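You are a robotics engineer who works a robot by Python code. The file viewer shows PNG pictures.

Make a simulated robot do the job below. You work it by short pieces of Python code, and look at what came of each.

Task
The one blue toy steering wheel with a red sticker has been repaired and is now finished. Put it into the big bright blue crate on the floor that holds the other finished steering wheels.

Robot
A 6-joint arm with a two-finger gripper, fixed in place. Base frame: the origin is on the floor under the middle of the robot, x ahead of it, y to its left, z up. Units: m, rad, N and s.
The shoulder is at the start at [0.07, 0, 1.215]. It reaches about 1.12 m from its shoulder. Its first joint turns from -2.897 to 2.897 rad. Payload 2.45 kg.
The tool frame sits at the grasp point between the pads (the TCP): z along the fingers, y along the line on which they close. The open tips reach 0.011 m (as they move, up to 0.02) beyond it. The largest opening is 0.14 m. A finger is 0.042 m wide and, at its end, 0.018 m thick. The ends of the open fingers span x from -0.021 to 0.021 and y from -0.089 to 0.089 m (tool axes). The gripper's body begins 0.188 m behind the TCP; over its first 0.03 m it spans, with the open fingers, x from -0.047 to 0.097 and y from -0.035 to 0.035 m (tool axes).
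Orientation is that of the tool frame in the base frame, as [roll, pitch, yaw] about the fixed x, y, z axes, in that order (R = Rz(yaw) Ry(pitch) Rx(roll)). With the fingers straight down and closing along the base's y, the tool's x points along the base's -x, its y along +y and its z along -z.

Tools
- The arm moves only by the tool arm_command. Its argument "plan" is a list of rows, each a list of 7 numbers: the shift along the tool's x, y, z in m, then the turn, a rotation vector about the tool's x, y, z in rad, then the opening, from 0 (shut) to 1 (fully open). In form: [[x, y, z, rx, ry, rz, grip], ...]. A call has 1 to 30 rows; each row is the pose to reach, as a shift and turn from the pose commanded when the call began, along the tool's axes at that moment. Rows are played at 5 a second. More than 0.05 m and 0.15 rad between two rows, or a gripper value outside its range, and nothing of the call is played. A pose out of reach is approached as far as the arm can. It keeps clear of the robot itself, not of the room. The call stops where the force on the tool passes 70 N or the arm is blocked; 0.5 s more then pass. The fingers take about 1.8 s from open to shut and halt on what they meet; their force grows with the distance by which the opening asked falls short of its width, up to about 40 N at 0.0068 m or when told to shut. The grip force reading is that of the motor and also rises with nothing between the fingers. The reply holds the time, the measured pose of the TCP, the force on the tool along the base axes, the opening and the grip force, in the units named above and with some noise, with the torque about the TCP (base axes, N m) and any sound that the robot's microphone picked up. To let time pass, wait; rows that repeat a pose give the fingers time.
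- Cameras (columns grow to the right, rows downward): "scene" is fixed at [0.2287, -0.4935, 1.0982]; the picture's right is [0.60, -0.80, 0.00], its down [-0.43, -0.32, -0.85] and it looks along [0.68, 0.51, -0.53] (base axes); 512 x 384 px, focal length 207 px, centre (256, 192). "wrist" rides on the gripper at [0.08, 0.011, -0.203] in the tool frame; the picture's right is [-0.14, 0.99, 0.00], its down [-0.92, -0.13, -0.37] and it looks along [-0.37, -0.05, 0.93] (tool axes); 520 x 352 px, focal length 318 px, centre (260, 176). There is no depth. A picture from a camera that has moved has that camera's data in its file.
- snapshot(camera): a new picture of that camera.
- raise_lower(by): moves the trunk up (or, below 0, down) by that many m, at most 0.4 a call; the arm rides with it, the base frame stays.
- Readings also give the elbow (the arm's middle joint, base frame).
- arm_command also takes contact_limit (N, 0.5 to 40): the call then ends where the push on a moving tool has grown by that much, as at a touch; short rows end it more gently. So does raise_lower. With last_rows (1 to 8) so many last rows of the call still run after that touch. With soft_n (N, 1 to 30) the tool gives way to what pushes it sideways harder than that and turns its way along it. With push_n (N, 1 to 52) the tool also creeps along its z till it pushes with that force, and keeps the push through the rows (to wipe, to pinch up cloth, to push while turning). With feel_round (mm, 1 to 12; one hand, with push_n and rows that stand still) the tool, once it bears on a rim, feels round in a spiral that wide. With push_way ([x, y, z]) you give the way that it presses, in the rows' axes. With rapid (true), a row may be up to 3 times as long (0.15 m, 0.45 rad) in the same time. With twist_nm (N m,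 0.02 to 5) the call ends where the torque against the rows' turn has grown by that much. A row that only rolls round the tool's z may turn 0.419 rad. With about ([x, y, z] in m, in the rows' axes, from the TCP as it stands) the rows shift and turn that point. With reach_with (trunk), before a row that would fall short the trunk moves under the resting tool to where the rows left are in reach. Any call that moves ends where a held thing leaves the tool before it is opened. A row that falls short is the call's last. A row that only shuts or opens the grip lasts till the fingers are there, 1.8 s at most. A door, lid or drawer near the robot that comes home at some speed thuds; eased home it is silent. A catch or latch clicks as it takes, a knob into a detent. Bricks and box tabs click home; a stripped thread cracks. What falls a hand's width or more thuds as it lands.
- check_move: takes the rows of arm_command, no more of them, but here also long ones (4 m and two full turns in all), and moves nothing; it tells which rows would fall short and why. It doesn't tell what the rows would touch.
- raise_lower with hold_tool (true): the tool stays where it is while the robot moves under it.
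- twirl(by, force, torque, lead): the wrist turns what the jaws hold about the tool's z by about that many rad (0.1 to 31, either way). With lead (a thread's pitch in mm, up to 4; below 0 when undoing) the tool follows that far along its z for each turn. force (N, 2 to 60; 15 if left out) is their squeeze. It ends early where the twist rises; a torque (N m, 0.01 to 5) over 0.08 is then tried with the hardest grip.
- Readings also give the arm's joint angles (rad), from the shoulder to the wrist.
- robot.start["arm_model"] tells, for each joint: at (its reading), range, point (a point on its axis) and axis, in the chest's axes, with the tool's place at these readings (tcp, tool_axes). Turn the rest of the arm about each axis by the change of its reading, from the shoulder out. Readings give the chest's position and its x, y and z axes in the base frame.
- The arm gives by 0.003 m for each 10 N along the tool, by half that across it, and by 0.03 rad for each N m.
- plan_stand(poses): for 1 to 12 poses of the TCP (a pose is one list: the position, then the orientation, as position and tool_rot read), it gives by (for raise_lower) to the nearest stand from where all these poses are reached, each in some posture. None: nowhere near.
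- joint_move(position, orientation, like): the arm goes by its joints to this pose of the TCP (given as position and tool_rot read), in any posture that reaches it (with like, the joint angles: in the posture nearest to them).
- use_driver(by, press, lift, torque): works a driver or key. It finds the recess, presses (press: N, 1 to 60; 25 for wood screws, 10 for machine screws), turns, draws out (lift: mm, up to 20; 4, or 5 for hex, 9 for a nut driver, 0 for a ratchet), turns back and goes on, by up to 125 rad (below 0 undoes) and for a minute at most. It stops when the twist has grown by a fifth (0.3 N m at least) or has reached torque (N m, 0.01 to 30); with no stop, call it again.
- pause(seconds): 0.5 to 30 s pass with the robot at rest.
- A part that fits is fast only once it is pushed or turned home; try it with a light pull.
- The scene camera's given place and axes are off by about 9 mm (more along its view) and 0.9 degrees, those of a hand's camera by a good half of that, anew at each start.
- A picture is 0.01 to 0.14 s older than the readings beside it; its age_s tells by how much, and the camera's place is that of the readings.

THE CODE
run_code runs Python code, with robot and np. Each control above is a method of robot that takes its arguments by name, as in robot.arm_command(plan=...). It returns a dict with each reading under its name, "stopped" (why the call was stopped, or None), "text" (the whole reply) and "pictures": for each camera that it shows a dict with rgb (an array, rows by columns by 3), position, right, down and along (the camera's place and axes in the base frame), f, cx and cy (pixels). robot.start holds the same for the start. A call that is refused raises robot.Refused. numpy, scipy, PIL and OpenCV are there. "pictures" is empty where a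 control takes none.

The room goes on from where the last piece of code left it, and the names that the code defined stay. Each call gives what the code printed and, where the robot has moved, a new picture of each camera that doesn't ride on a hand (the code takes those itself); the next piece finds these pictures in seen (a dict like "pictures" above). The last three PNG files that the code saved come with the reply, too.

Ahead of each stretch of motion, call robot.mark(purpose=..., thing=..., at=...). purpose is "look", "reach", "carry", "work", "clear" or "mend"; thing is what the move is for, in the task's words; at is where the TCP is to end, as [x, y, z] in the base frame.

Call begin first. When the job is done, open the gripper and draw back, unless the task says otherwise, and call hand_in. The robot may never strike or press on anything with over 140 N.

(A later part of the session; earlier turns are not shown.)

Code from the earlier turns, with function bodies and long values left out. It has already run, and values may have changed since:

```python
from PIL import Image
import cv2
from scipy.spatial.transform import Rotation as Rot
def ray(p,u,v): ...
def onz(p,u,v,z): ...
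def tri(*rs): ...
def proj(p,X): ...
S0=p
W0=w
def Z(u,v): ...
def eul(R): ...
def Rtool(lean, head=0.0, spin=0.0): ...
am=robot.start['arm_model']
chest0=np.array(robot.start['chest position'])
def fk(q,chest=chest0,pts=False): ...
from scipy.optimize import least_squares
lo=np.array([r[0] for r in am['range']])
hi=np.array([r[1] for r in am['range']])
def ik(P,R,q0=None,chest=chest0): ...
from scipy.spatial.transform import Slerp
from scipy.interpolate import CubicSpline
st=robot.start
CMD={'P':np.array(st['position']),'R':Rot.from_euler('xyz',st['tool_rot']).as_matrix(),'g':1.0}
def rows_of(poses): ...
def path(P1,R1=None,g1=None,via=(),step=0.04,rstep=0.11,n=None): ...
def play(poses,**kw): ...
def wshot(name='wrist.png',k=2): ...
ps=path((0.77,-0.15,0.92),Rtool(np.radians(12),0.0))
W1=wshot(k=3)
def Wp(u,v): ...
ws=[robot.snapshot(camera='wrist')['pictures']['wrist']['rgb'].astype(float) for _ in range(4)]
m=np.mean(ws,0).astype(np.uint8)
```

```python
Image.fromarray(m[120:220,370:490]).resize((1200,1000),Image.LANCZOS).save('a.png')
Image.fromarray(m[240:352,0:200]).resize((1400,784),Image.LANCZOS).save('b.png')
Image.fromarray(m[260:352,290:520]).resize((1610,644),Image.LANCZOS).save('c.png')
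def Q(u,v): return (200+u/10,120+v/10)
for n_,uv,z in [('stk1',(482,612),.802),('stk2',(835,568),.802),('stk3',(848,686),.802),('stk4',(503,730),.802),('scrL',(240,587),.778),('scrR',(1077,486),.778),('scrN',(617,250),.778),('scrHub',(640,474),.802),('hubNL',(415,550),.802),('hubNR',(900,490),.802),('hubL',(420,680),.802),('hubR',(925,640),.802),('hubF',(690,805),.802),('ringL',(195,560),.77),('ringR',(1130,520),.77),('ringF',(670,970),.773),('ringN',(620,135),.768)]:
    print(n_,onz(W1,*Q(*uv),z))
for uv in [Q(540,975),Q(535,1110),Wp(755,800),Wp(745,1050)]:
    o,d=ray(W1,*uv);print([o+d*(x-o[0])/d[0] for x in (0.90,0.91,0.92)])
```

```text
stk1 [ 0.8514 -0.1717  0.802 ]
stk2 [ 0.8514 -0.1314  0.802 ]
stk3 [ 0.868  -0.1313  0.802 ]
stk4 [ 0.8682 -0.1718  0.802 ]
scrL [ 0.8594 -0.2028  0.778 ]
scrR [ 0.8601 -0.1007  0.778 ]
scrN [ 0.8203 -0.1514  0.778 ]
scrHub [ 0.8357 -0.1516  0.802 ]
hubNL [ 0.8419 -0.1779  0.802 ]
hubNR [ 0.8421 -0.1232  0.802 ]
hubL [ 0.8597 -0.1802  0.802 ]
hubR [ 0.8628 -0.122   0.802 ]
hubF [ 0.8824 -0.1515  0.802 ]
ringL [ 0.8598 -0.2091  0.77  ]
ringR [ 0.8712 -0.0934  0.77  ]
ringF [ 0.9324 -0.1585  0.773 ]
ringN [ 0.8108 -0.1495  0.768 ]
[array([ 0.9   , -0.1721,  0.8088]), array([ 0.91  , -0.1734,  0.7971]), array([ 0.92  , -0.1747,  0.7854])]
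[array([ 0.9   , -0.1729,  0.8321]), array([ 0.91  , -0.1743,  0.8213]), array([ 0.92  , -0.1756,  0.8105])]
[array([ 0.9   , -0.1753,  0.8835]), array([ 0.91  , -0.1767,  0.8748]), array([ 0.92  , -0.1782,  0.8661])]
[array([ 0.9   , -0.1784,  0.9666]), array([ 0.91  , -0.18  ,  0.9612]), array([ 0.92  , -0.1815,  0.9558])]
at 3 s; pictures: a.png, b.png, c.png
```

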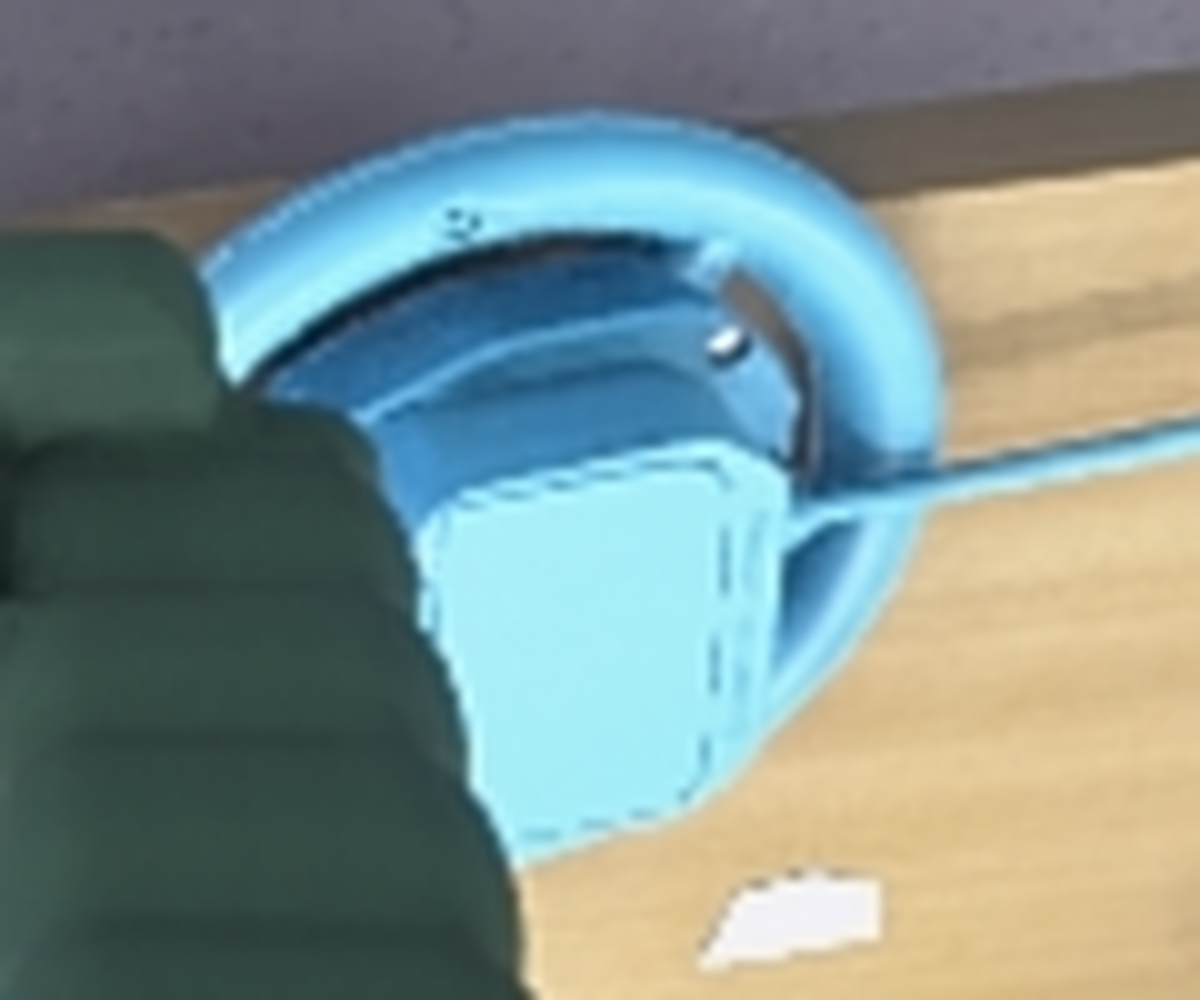

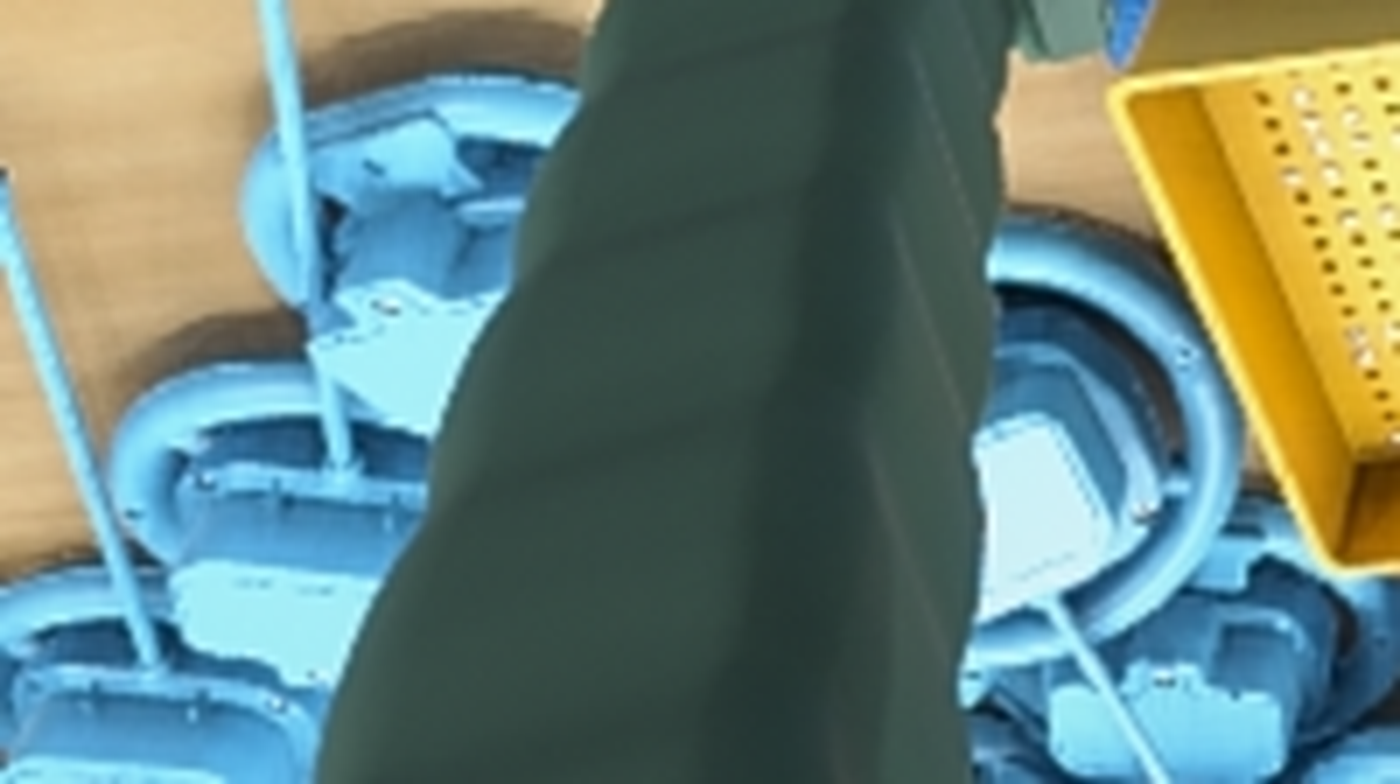

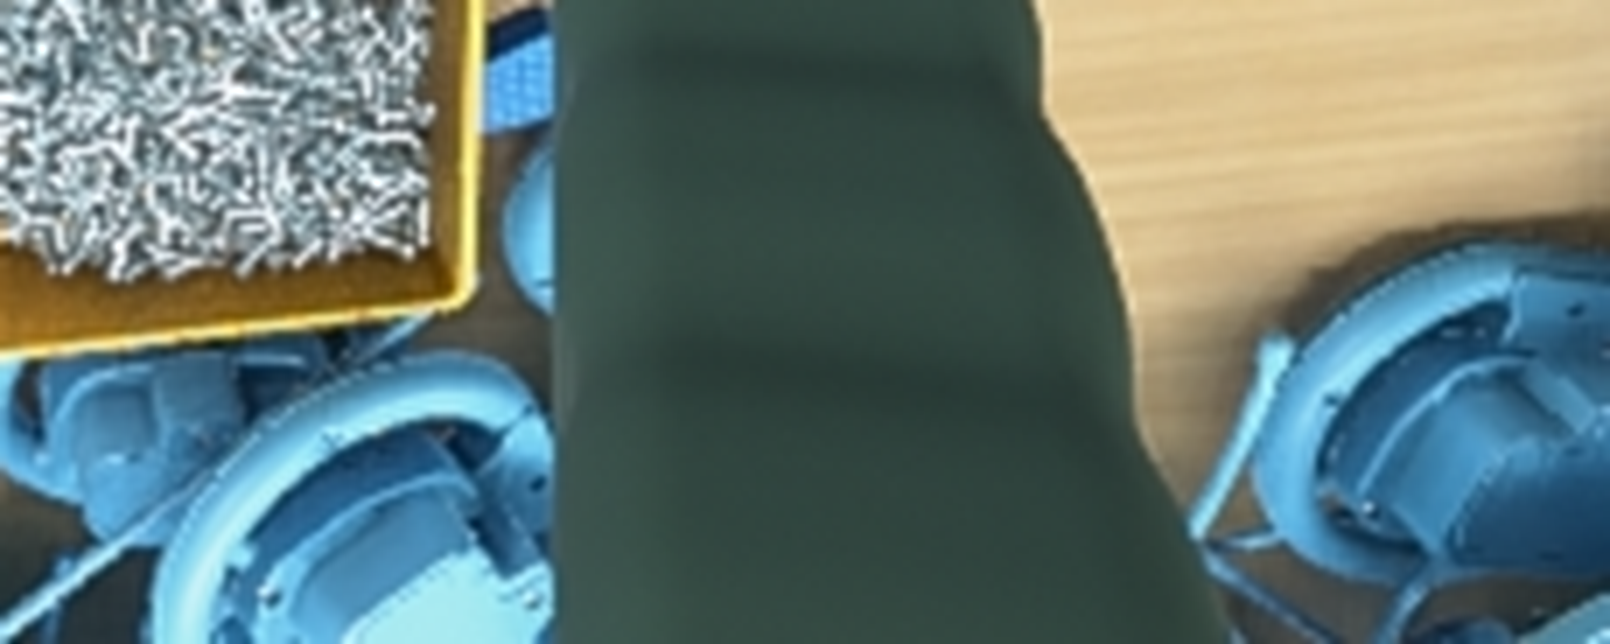

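```python
Rg=Rtool(np.radians(12),0.0)
Pg=np.array([0.859,-0.1515,0.806])
pre=Pg-0.042*Rg[:,2]
ps=path(pre,Rg,0.64,via=[(0.822,-0.151,0.892)],n=7)
print(robot.check_move(plan=rows_of(ps+[(Pg,Rg,0.64)]))['text'])
robot.mark(purpose='reach',thing='blue toy steering wheel with the red sticker',at=list(map(float,Pg)))
r=play(ps)
W2=wshot(k=3)
S2=robot.snapshot(camera='scene')['pictures']['scene']
Image.fromarray(S2['rgb'][70:190,240:340]).resize((1200,1440),Image.BICUBIC).save('sz.png')
```

```text
every row is in reach
time_s: 5.3
position: [0.8506, -0.1523, 0.8465]
tool_rot: [-3.141, 0.212, 3.14]
wrist_force: [-0.1, 0.3, -0.1]
wrist_torque: [-0.02, 0.0, 0.0]
opening: 0.0893
gripper_force: 0.1
joint angles: [0.209, 1.133, 0.0, 1.068, 0.061, 0.733, -0.25]
elbow: [0.4531, -0.0846, 1.3551]
joints allow a turn about the tool's z of: [3.142, -2.618]
trunk travel left (down, up): [-0.025, 0.205]
chest position: [0.0398, 0.0007, 1.2149]
chest axes: [[1.0, 0.0, -0.0001], [0.0, 1.0, -0.0002], [0.0001, 0.0002, 1.0]]
cmd [ 0.8503 -0.1515  0.8471] [3.1416 0.2094 3.1416]
at 5 s; pictures: scene, wrist.png, sz.png
```

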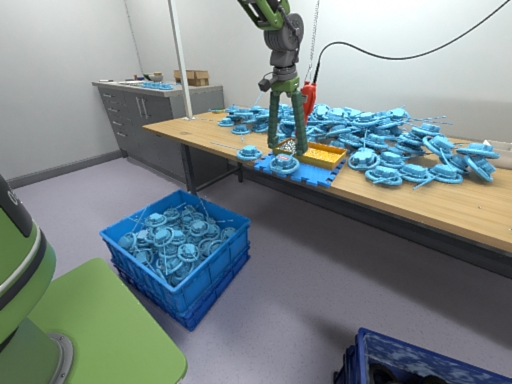

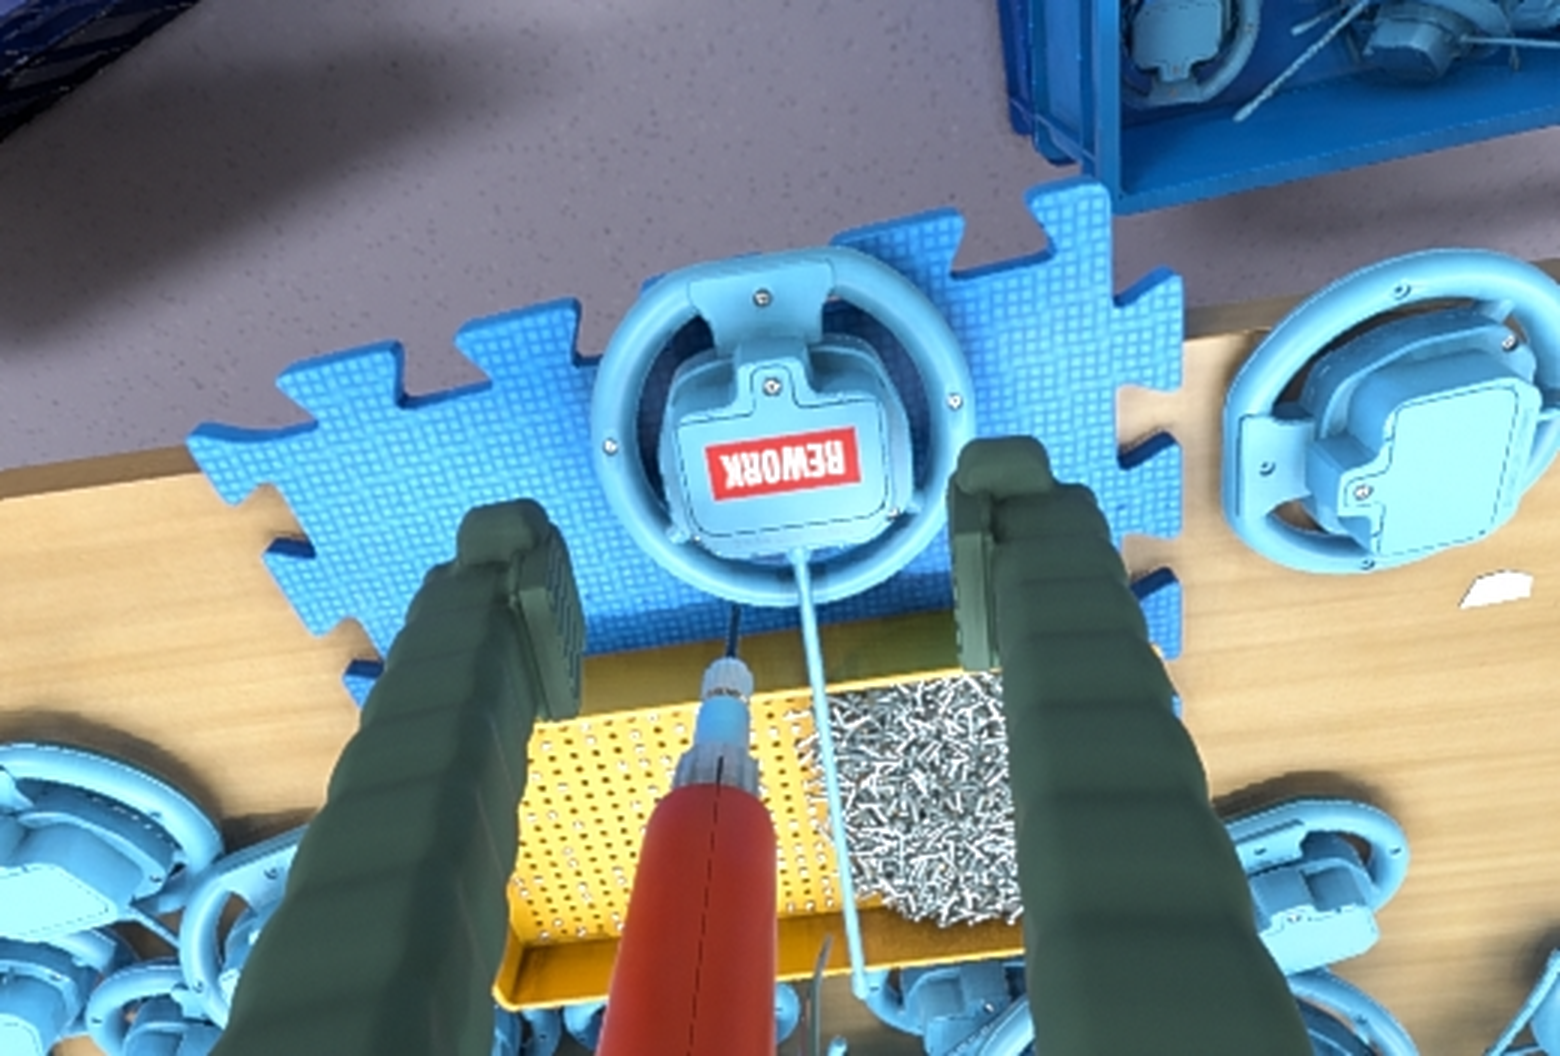

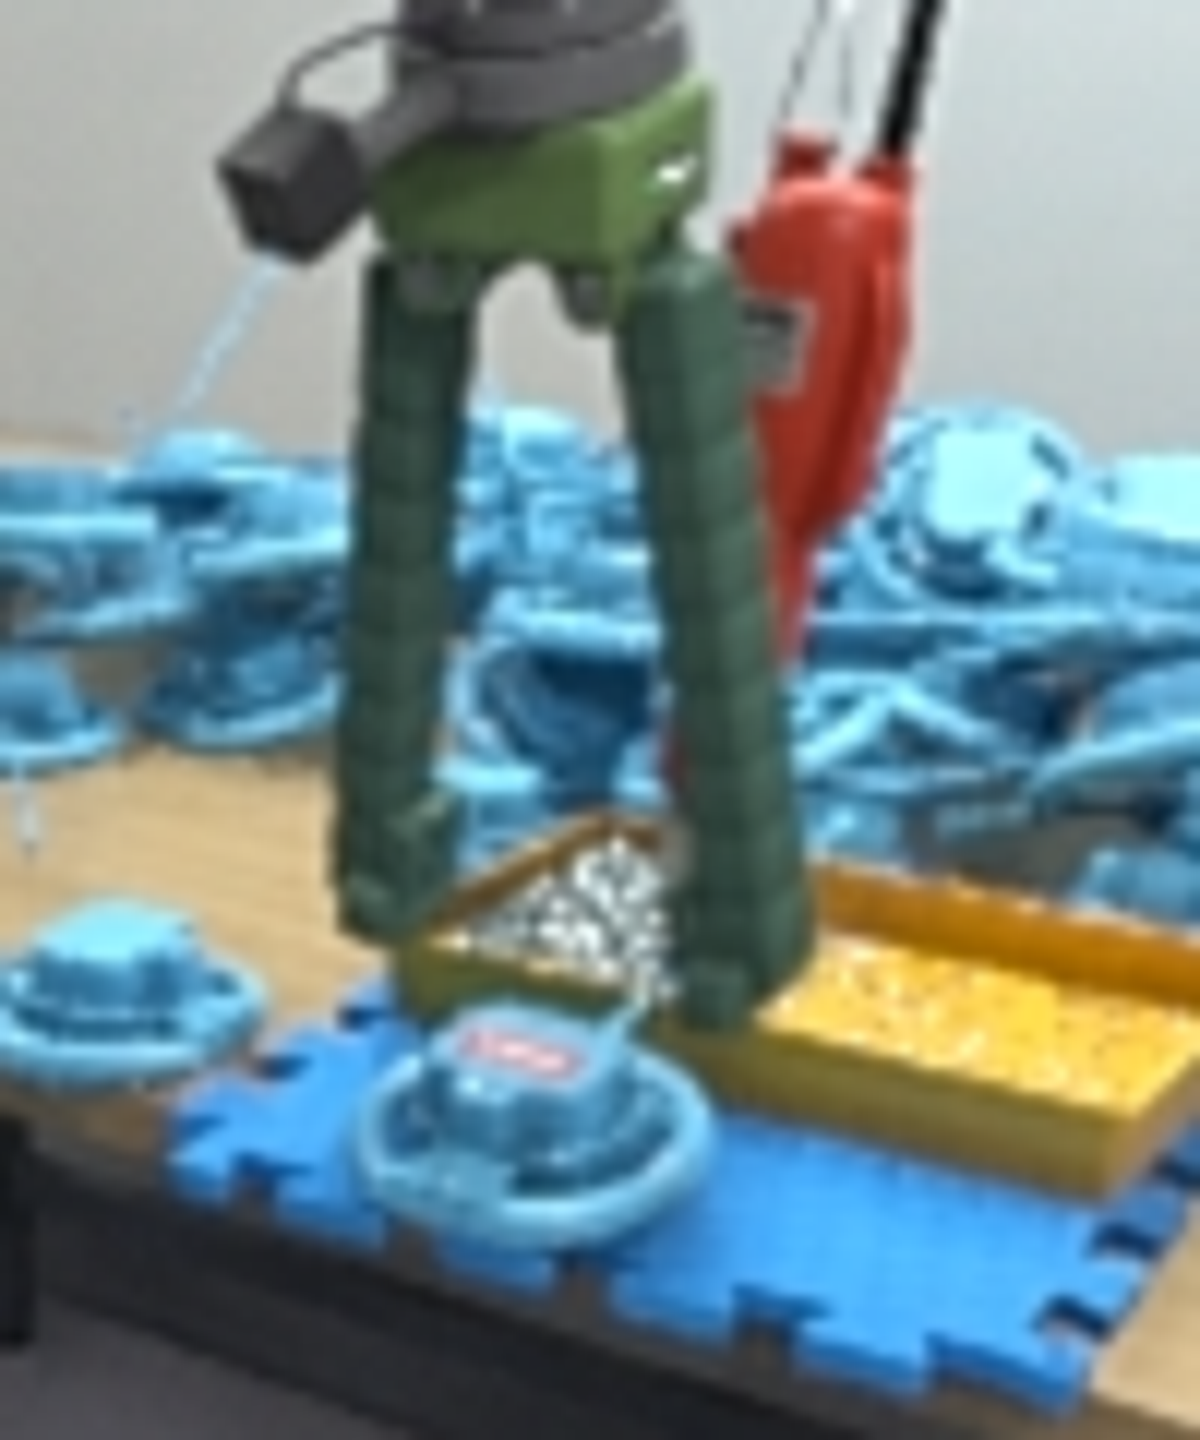

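```python
ws=[robot.snapshot(camera='wrist')['pictures']['wrist']['rgb'].astype(float) for _ in range(4)]
m2=np.mean(ws,0).astype(np.uint8)
pairs={'stk1':((482,612),(705,447)),'stk2':((835,568),(856,426)),'stk3':((848,686),(861,482)),'stk4':((503,730),(714,501)),'scrL':((240,587),(610,445)),'scrR':((1077,486),(954,401)),'scrN':((617,250),(763,298)),'scrHub':((640,474),(771,386))}
X={}
for k,(a,b) in pairs.items():
    X[k],e=tri(ray(W1,*Q(*a)),ray(W2,*Wp(*b)));print(k,X[k],np.array(e))
print('L-R dist ratio', np.hypot(1077-240,587-486)/10,np.hypot(954-610,44)/3)
print('rod tip',tri(ray(W1,*Wp(853,948)),ray(W2,*Wp(861,993))))
print('driver collar',tri(ray(W1,*Wp(755,782)),ray(W2,*Wp(718,786))))
print('mat',tri(ray(W1,*Wp(975,362)),ray(W2,*Wp(1026,198))))
Pm=np.array(r['position']);Rm=Rot.from_euler('xyz',r['tool_rot']).as_matrix()
im=cv2.resize(m2,None,fx=3,fy=3,interpolation=cv2.INTER_CUBIC)
for sy in (-1,1):
    for x in (-0.021,0.021):
        for z,c in ((0,(255,255,0)),(0.011,(255,0,0)),(0.02,(255,0,255))):
            u=proj(W2,Pm+Rm@np.array([x,sy*0.0447,z]))*3;cv2.circle(im,(int(u[0]),int(u[1])),3,c,-1)
Image.fromarray(im[200:800,400:1150]).resize((1500,1200),Image.LANCZOS).save('a.png')
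```

```text
stk1 [ 0.8447 -0.1701  0.8116] [0.0006 0.0006]
stk2 [ 0.8405 -0.1311  0.8184] [0.0007 0.0007]
stk3 [ 0.8607 -0.131   0.8123] [0.0007 0.0007]
stk4 [ 0.8625 -0.1706  0.8096] [0.0004 0.0004]
scrL [ 0.8538 -0.2006  0.786 ] [0.0007 0.0007]
scrR [ 0.85   -0.1022  0.7938] [0.0004 0.0004]
scrN [ 0.8172 -0.1506  0.7838] [0.0007 0.0007]
scrHub [ 0.8306 -0.1507  0.8101] [0.0006 0.0006]
L-R dist ratio 84.30717644423872 115.60084582543311
rod tip (array([ 1.0787, -0.1521,  0.826 ]), [np.float64(0.0008929964381780867), np.float64(0.0008929964381781452)])
driver collar (array([ 0.9221, -0.1784,  0.8559]), [np.float64(0.00014174148539376557), np.float64(0.00014174148539400981)])
mat (array([ 0.8058, -0.0764,  0.7672]), [np.float64(0.0003161917849296494), np.float64(0.00031619178492974697)])
at 5 s; pictures: a.png
```

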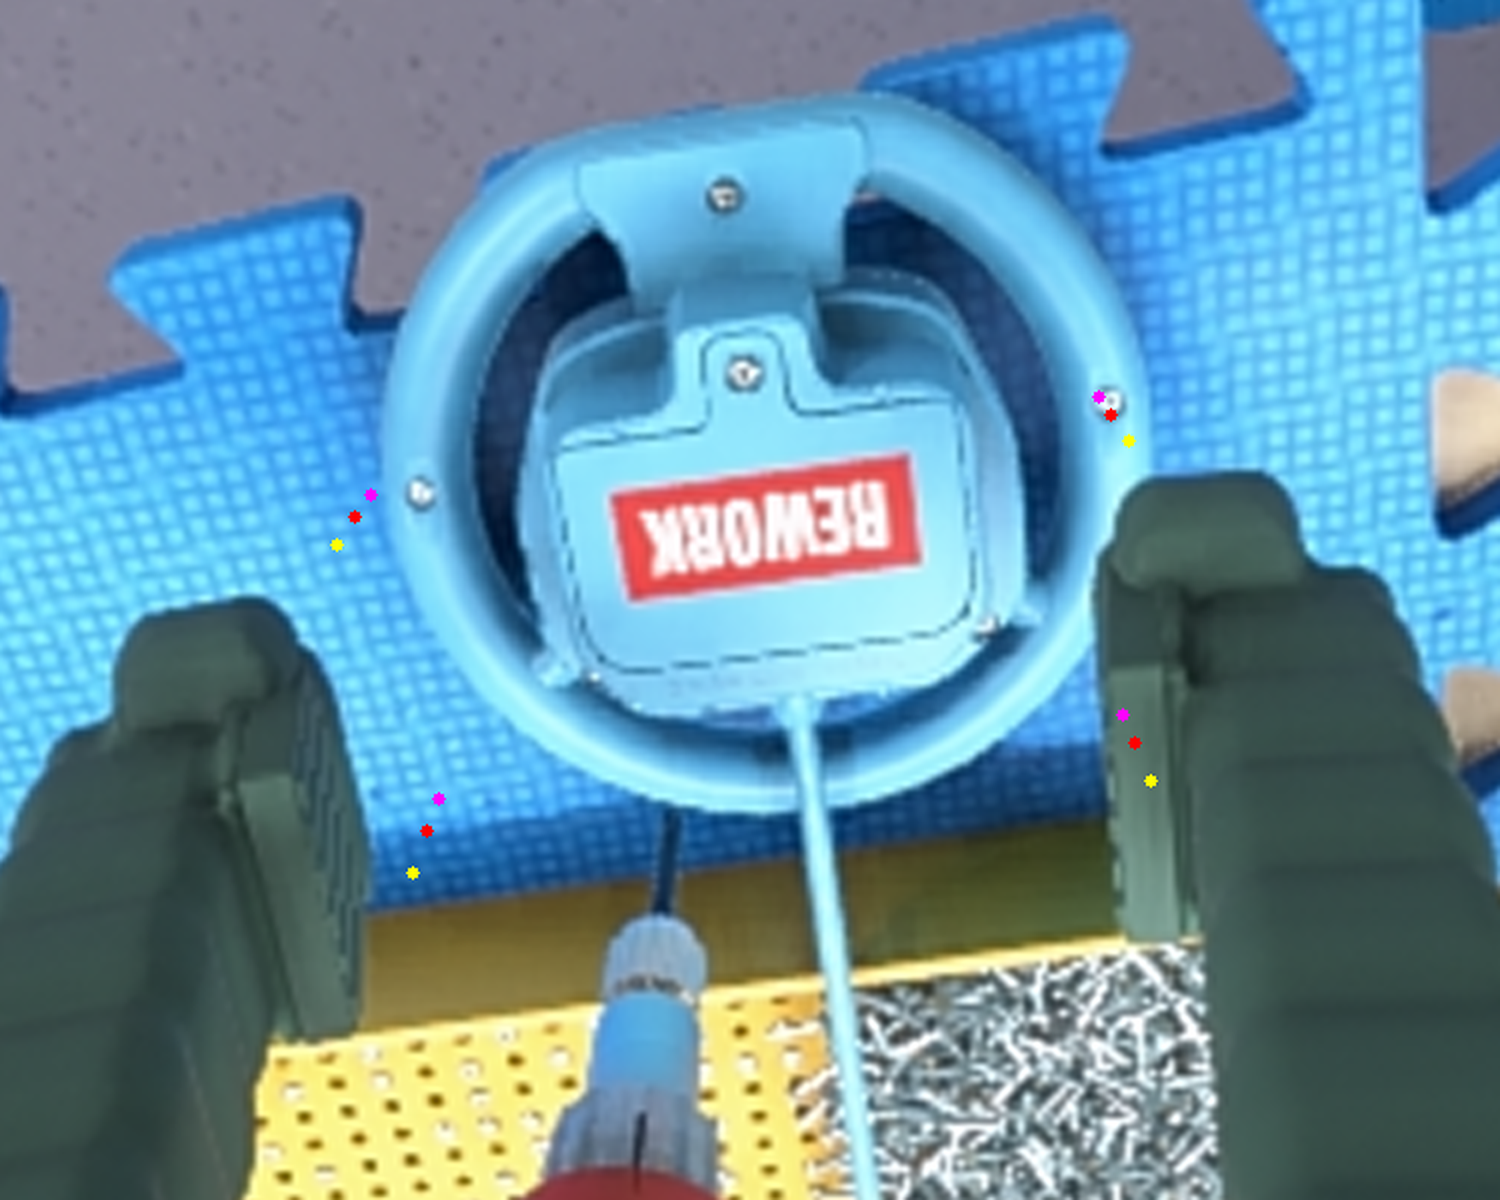

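```python
Image.fromarray(np.hstack([m2[160:250,140:205],m2[135:225,305:370]])).resize((1560,1080),Image.BICUBIC).point(lambda v:min(255,int(v*1.8))).save('a.png')
Image.fromarray(np.hstack([m[165:255,105:170],m[135:225,345:410]])).resize((1560,1080),Image.BICUBIC).point(lambda v:min(255,int(v*1.8))).save('b.png')
sm=np.mean([robot.snapshot(camera='scene')['pictures']['scene']['rgb'].astype(float) for _ in range(4)],0).astype(np.uint8)
im=cv2.resize(sm[130:185,255:320],None,fx=20,fy=20,interpolation=cv2.INTER_CUBIC)
im=np.clip(im*1.3,0,255).astype(np.uint8)
for sy in (-1,1):
    for x in (-0.021,0.021):
        for yy,c in ((0.045,(255,255,0)),(0.063,(255,0,0))):
            u=(proj(S2,Pm+Rm@np.array([x,sy*yy,0.015]))-[255,130])*20;cv2.circle(im,(int(u[0]),int(u[1])),5,c,-1)
Image.fromarray(im).save('c.png')
```

```text
at 5 s; pictures: a.png, b.png, c.png
```

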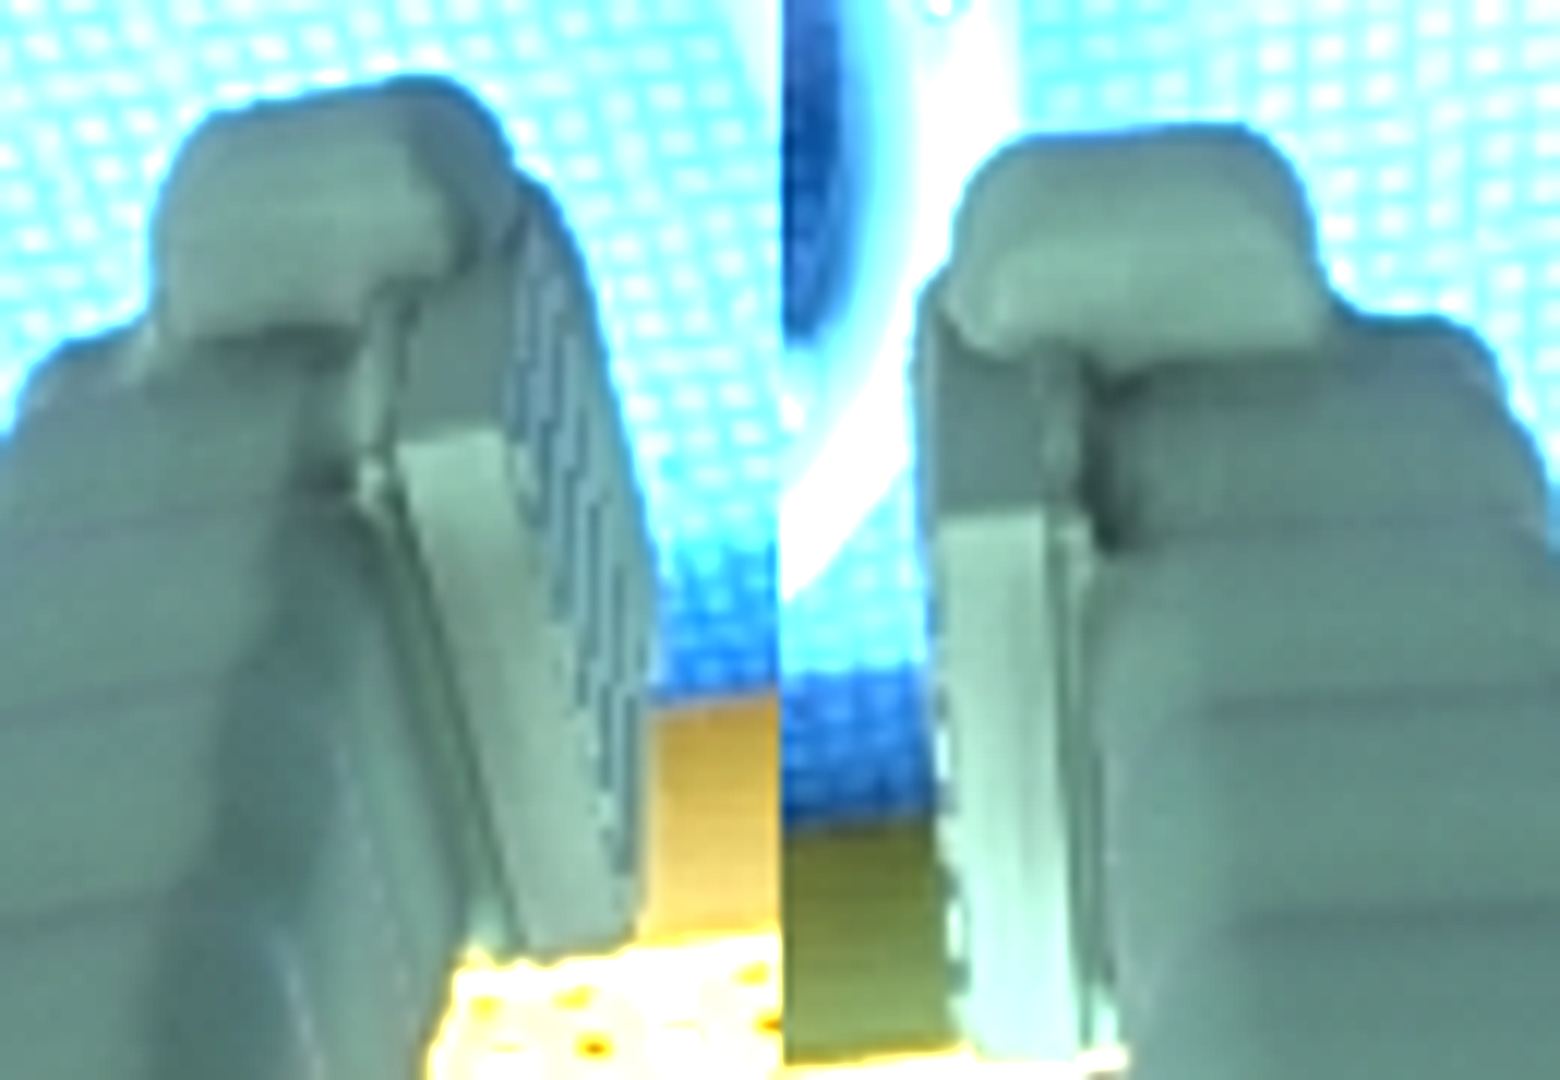

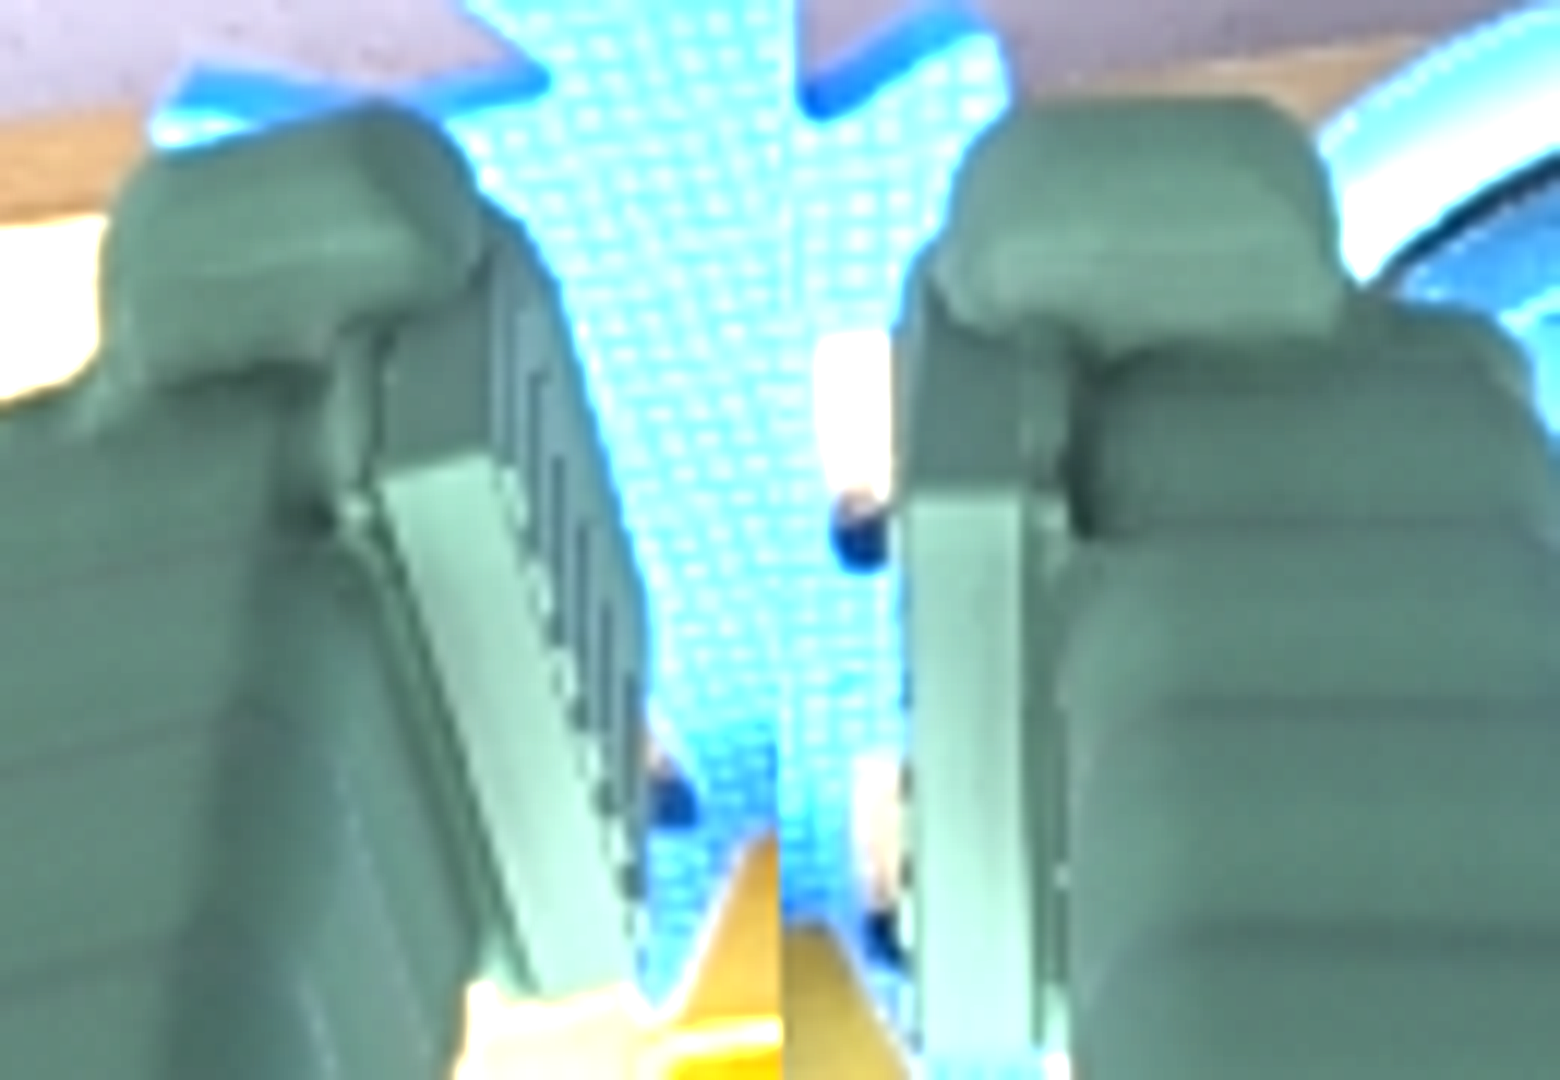

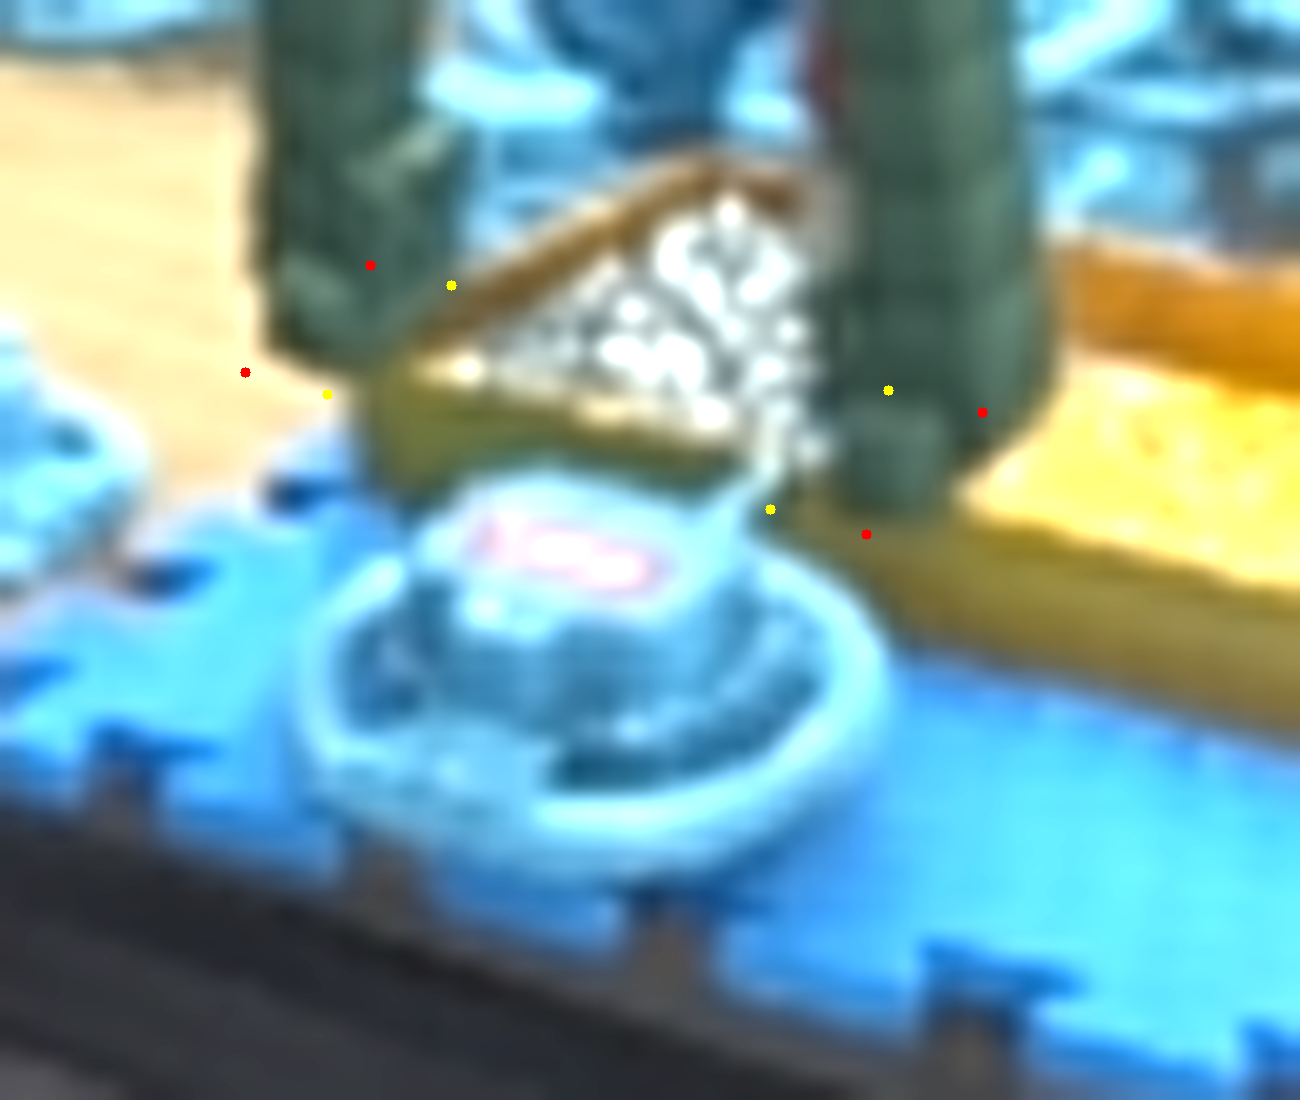

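```python
def corr(p,d):
    B=np.array([p['right'],p['down'],p['along']]).T
    B2=B@Rot.from_rotvec(d[3:6]).as_matrix()
    q=dict(p);q['position']=np.array(p['position'])+B@d[:3];q['right'],q['down'],q['along']=B2.T
    return q
# wrist camera in tool frame
Bw=np.array([W2['right'],W2['down'],W2['along']]).T
WT=dict(W2);WT['position']=Rm.T@(W2['position']-Pm);WT['right'],WT['down'],WT['along']=(Rm.T@Bw).T
print(WT['position'],WT['along'])
def c20(u,v): return (255+u/20,130+v/20)
obs={k:[('W1',Q(*a),.3),('W2',Wp(*b),.3)] for k,(a,b) in pairs.items()}
obs['stkC']=[('W1',Q(667,649),.3),('W2',Wp(784,464),.3),('S',c20(567,553),.4)]
obs['scrHub'].append(('S',c20(487,607),.5))
obs['rodtip']=[('W1',Wp(853,948),.6),('W2',Wp(861,993),.6),('S',Z(805,228),.8)]
obs['mat']=[('W1',Wp(975,362),.5),('W2',Wp(1026,198),.5),('W0',(120+228/8,300+305/8),.5)]
obs['c1']=[('S',(520/3,872/3),1),('W0',(216,69),1)]
obs['c2']=[('S',(100,697/3),1),('W0',(943/2,12.5),1)]
obs['c3']=[('S',(538/3,568/3),1),('W0',(931/2,423/2),1)]
obs['c4']=[('S',(751/3,220),1),('W0',(517/2,248),1),('W1',Wp(1075,290),1),('W2',Wp(1112,212),1.5)]
obs['t1']=[('S',Z(500,298),.8),('W1',Wp(1075,683),.6)]
obs['t2']=[('S',Z(985,425),.8),('W1',Wp(478,758),.6)]
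obs['t3']=[('S',Z(1090,318),.8),('W1',Wp(573,965),.6),('W2',Wp(505,1003),1)]
obs['nscr']=[('W1',(370+458/10,120+224/10),.4),('W2',Wp(1402,290),.4)]
obs['nscr2']=[('W1',(370+728/10,120+347/10),.4),('W2',Wp(1510,342),.4)]
cams={'S':S0,'W0':W0,'W1':W1,'W2':W2}
names=list(obs)
X0=np.array([tri(*[ray(cams[c],*uv) for c,uv,s in obs[k]])[0] for k in names])
L2=lambda u,v:(140+u/12,160+v/12);R2=lambda u,v:(305+(u-780)/12,135+v/12)
L1=lambda u,v:(105+u/12,165+v/12);R1=lambda u,v:(345+(u-780)/12,135+v/12)
pads=[(2,1,-1,0,L2(503,430)),(2,1,-1,1,L2(400,445)),(2,-1,-1,0,L2(632,935)),(2,-1,-1,1,L2(525,952)),(2,1,1,0,R2(938,515)),(2,1,1,1,R2(1043,510)),(2,-1,1,0,R2(968,1060)),(2,-1,1,1,R2(1080,1050)),
      (1,1,-1,0,L1(492,453)),(1,1,-1,1,L1(382,478)),(1,-1,-1,0,L1(635,982)),(1,-1,-1,1,L1(535,997)),(1,1,1,0,R1(912,492)),(1,1,1,1,R1(1025,490))]
def res(x):
    dw,ds=x[:6],x[6:12];w_,th,z1,z2,e1,e2=x[12:18];dp=x[18:36].reshape(3,6);Xs=x[36:].reshape(-1,3)
    C={'S':corr(S0,ds)}
    for i,k in enumerate(('W0','W1','W2')): C[k]=corr(corr(cams[k],dp[i]),dw)
    o=[dw[:3]/0.004,dw[3:]/0.007,ds[:3]/0.007,ds[3:]/0.012,(dp[:,:3]/0.0004).ravel(),(dp[:,3:]/0.001).ravel(),[(z1+0.011)/0.006,(z2-z1-0.004)/0.002,(e1-0.0)/0.002,(e2-0.002)/0.002]]
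    for k,Xk in zip(names,Xs):
        for c,uv,s in obs[k]: o.append((proj(C[c],Xk)-uv)/s)
    wt=corr(WT,dw)
    for k,sx,sy,out,uv in pads:
        g=(0.1398+e1) if k==1 else (0.0893+e2)
        o.append((proj(wt,[sx*w_,sy*(g/2+out*th),z1 if k==1 else z2])-uv)/0.6)
    for sy,uv in ((1,c20(315,355)),(-1,c20(890,500))):
        o.append((proj(C['S'],Pm+Rm@np.array([0.019,sy*0.054,0.013]))-uv)/0.8)
    return np.concatenate([np.ravel(a) for a in o])
x0=np.r_[np.zeros(12),0.015,0.005,-0.011,-0.007,0,0.002,np.zeros(18),X0.ravel()]
sol=least_squares(res,x0,x_scale=0.01);x=sol.x
cov=np.linalg.inv(sol.jac.T@sol.jac);sd=np.sqrt(np.diag(cov))
print('cost',sol.cost,len(sol.fun)-len(x));print('wrist',x[:6],sd[:6]);print('scene',x[6:12]);print('pad',x[12:18])
for i,k in enumerate(names): print(k,x[36+3*i:39+3*i],sd[36+3*i:39+3*i])
DW,DS=x[:6].copy(),x[6:12].copy()
XF={k:x[36+3*i:39+3*i] for i,k in enumerate(names)}
```

```text
[ 0.0815  0.0123 -0.2047] [-0.3647 -0.0519  0.9297]
cost 28.549684184858016 64
wrist [ 0.0026 -0.0163 -0.0031  0.0085  0.0069 -0.0008] [0.0009 0.0015 0.0024 0.0037 0.0039 0.0016]
scene [-0.0016  0.0017 -0.0057 -0.001  -0.012  -0.0004]
pad [ 0.0167  0.006  -0.0143 -0.0093 -0.003   0.001 ]
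stk1 [ 0.829  -0.1632  0.8024] [0.0025 0.0007 0.0043]
stk2 [ 0.8275 -0.1237  0.8046] [0.0026 0.0006 0.0043]
stk3 [ 0.8492 -0.1234  0.7966] [0.0035 0.0006 0.0053]
stk4 [ 0.8465 -0.1637  0.8008] [0.0033 0.0008 0.005 ]
scrL [ 0.8367 -0.1931  0.7787] [0.0025 0.001  0.0043]
scrR [ 0.8375 -0.0938  0.7784] [0.0026 0.0009 0.0045]
scrN [ 0.8018 -0.1435  0.7731] [0.0019 0.0006 0.0038]
scrHub [ 0.8154 -0.1438  0.8   ] [0.0017 0.0005 0.0027]
stkC [ 0.8374 -0.1435  0.8018] [0.0019 0.0005 0.0026]
rodtip [ 1.0633 -0.144   0.816 ] [0.0075 0.001  0.0048]
mat [ 0.7903 -0.0681  0.7553] [0.0016 0.0009 0.0031]
c1 [0.4036 0.065  0.331 ] [0.0033 0.0033 0.0095]
c2 [0.3612 0.6751 0.3272] [0.0037 0.0125 0.0185]
c3 [0.8871 0.7101 0.3294] [0.0126 0.0145 0.0194]
c4 [0.931  0.0995 0.3271] [0.0043 0.0035 0.0074]
t1 [ 0.9298 -0.0343  0.79  ] [0.0059 0.0024 0.0059]
t2 [ 0.932  -0.2977  0.7905] [0.0037 0.002  0.0038]
t3 [ 1.0863 -0.2938  0.7921] [0.0059 0.0023 0.0042]
nscr [0.828  0.0359 0.7659] [0.0021 0.002  0.0038]
nscr2 [0.847  0.0685 0.7698] [0.0023 0.0023 0.0037]
at 5 s; pictures: none, as the robot has not moved
```

```python
bots=[(2,1,-1,L2(528,188)),(2,1,1,R2(925,285)),(1,1,-1,L1(503,212)),(1,1,1,R1(915,265))]
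def res2(x):
    dw,ds=x[:6],x[6:12];w_,th,h,zb1,gb1,t1,t2,dz,gb2=x[12:21];dp=x[21:39].reshape(3,6);Xs=x[39:].reshape(-1,3)
    C={'S':corr(S0,ds)}
    for i,k in enumerate(('W0','W1','W2')): C[k]=corr(corr(cams[k],dp[i]),dw)
    o=[dw[:3]/0.004,dw[3:]/0.007,ds[:3]/0.007,ds[3:]/0.012,(dp[:,:3]/0.0004).ravel(),(dp[:,3:]/0.001).ravel(),
       [(zb1-0.009)/0.003,(dz-0.005)/0.001,(gb1-0.142)/0.003,(gb1-gb2-0.052)/0.0015,(t1-t2-0.13)/0.015,(t1-0.27)/0.08]]
    for k,Xk in zip(names,Xs):
        for c,uv,s in obs[k]: o.append((proj(C[c],Xk)-uv)/s)
    wt=corr(WT,dw)
    def pt(k,sx,sy,up,out):
        t,zb,gb=(t1,zb1,gb1) if k==1 else (t2,zb1+dz,gb2)
        return [sx*w_,sy*(gb/2-up*h*np.sin(t)+out*th*np.cos(t)),zb-up*h*np.cos(t)-out*th*np.sin(t)]
    for k,sx,sy,out,uv in pads: o.append((proj(wt,pt(k,sx,sy,1,out))-uv)/0.6)
    for k,sx,sy,uv in bots: o.append((proj(wt,pt(k,sx,sy,0,0))-uv)/1.2)
    for sy,uv in ((1,c20(315,355)),(-1,c20(890,500))):
        o.append((proj(C['S'],Pm+Rm@np.array([0.019,sy*0.055,0.012]))-uv)/0.8)
    return np.concatenate([np.ravel(a) for a in o])
x0=np.r_[np.zeros(12),0.015,0.005,0.03,0.009,0.142,0.28,0.15,0.005,0.09,np.zeros(18),X0.ravel()]
sol=least_squares(res2,x0,x_scale=0.01);x=sol.x
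cov=np.linalg.inv(sol.jac.T@sol.jac);sd=np.sqrt(np.diag(cov))
print('cost',sol.cost,len(sol.fun)-len(x));print('wrist',x[:6],sd[:6]);print('scene',x[6:12]);print('pad',x[12:21])
for i,k in enumerate(names): print(k,x[39+3*i:42+3*i],sd[39+3*i:42+3*i])
DW,DS=x[:6].copy(),x[6:12].copy()
XF={k:x[39+3*i:42+3*i] for i,k in enumerate(names)}
```

```text
cost 21.14416362988958 71
wrist [ 0.0019 -0.01    0.0029  0.0062  0.0086 -0.0012] [0.0008 0.0013 0.0024 0.0037 0.0037 0.0016]
scene [ 0.0003  0.0012 -0.0019  0.0011 -0.0081 -0.0025]
pad [0.0153 0.0053 0.0351 0.007  0.1452 0.2888 0.16   0.0053 0.094 ]
stk1 [ 0.8376 -0.1643  0.8017] [0.0027 0.0007 0.0043]
stk2 [ 0.8361 -0.125   0.8039] [0.0027 0.0006 0.0043]
stk3 [ 0.8577 -0.1246  0.796 ] [0.0035 0.0007 0.0053]
stk4 [ 0.8551 -0.1648  0.8002] [0.0033 0.0008 0.005 ]
scrL [ 0.8455 -0.1942  0.7779] [0.0026 0.0011 0.0043]
scrR [ 0.8463 -0.0951  0.7776] [0.0027 0.0009 0.0045]
scrN [ 0.8106 -0.1447  0.7722] [0.002  0.0006 0.0038]
scrHub [ 0.8239 -0.145   0.7995] [0.0018 0.0005 0.0027]
stkC [ 0.8457 -0.1446  0.8016] [0.0019 0.0006 0.0026]
rodtip [ 1.0707 -0.1449  0.8163] [0.0076 0.001  0.0048]
mat [ 0.7997 -0.069   0.7528] [0.0018 0.0009 0.003 ]
c1 [0.4132 0.0644 0.3278] [0.0033 0.0032 0.0095]
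c2 [0.3707 0.6749 0.3234] [0.0037 0.0126 0.0185]
c3 [0.898  0.7113 0.3259] [0.0128 0.0146 0.0196]
c4 [0.9413 0.0993 0.325 ] [0.0044 0.0034 0.0074]
t1 [ 0.9375 -0.0357  0.7903] [0.0059 0.0024 0.0059]
t2 [ 0.9405 -0.2984  0.7902] [0.0038 0.002  0.0038]
t3 [ 1.0951 -0.2945  0.7916] [0.006  0.0023 0.0042]
nscr [0.8367 0.0346 0.7649] [0.0022 0.002  0.0037]
nscr2 [0.8557 0.0673 0.769 ] [0.0024 0.0023 0.0036]
at 5 s; pictures: none, as the robot has not moved
```

```python
Pg=np.array([0.846,-0.144,0.803])
robot.mark(purpose='reach',thing='blue toy steering wheel with the red sticker',at=list(map(float,Pg)))
ps=path(Pg,Rg,0.60,via=[(0.845,-0.146,0.826)],n=5)
r=play(ps,contact_limit=8)
if not r['stopped']:
    r=play([(Pg,Rg,0.36)])
W3=wshot(k=3)
S3=robot.snapshot(camera='scene')['pictures']['scene']
Image.fromarray(S3['rgb'][120:190,245:325]).resize((1280,1120),Image.BICUBIC).save('sz.png')
```

```text
time_s: 8.0
position: [0.8467, -0.1451, 0.8031]
tool_rot: [3.141, 0.208, 3.14]
wrist_force: [-0.4, 0.4, 0.4]
wrist_torque: [0.04, 0.02, -0.03]
opening: 0.0843
gripper_force: 0.0
joint angles: [0.201, 1.199, 0.0, 1.059, 0.063, 0.677, -0.244]
elbow: [0.465, -0.0775, 1.3302]
joints allow a turn about the tool's z of: [3.142, -2.618]
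trunk travel left (down, up): [-0.025, 0.205]
chest position: [0.0396, 0.0004, 1.2149]
chest axes: [[1.0, 0.0, 0.0], [0.0, 1.0, 0.0001], [0.0, -0.0001, 1.0]]
cmd [ 0.846 -0.144  0.803] [3.1416 0.2094 3.1416]
time_s: 9.8
position: [0.8459, -0.1459, 0.8051]
tool_rot: [3.14, 0.21, 3.14]
wrist_force: [-0.6, 1.0, 6.3]
mean force: [-0.87, 0.12, 3.38]
wrist_torque: [0.04, 0.06, 0.02]
opening: 0.0582
gripper_force: 38.6
joint angles: [0.202, 1.196, 0.0, 1.061, 0.066, 0.679, -0.248]
elbow: [0.4634, -0.0797, 1.3274]
joints allow a turn about the tool's z of: [3.142, -2.618]
trunk travel left (down, up): [-0.025, 0.205]
chest position: [0.0391, 0.0006, 1.2149]
chest axes: [[1.0, 0.0, 0.0004], [0.0, 1.0, -0.0001], [-0.0004, 0.0001, 1.0]]
cmd [ 0.846 -0.144  0.803] [3.1416 0.2094 3.1416]
at 10 s; pictures: scene, wrist.png, sz.png
```

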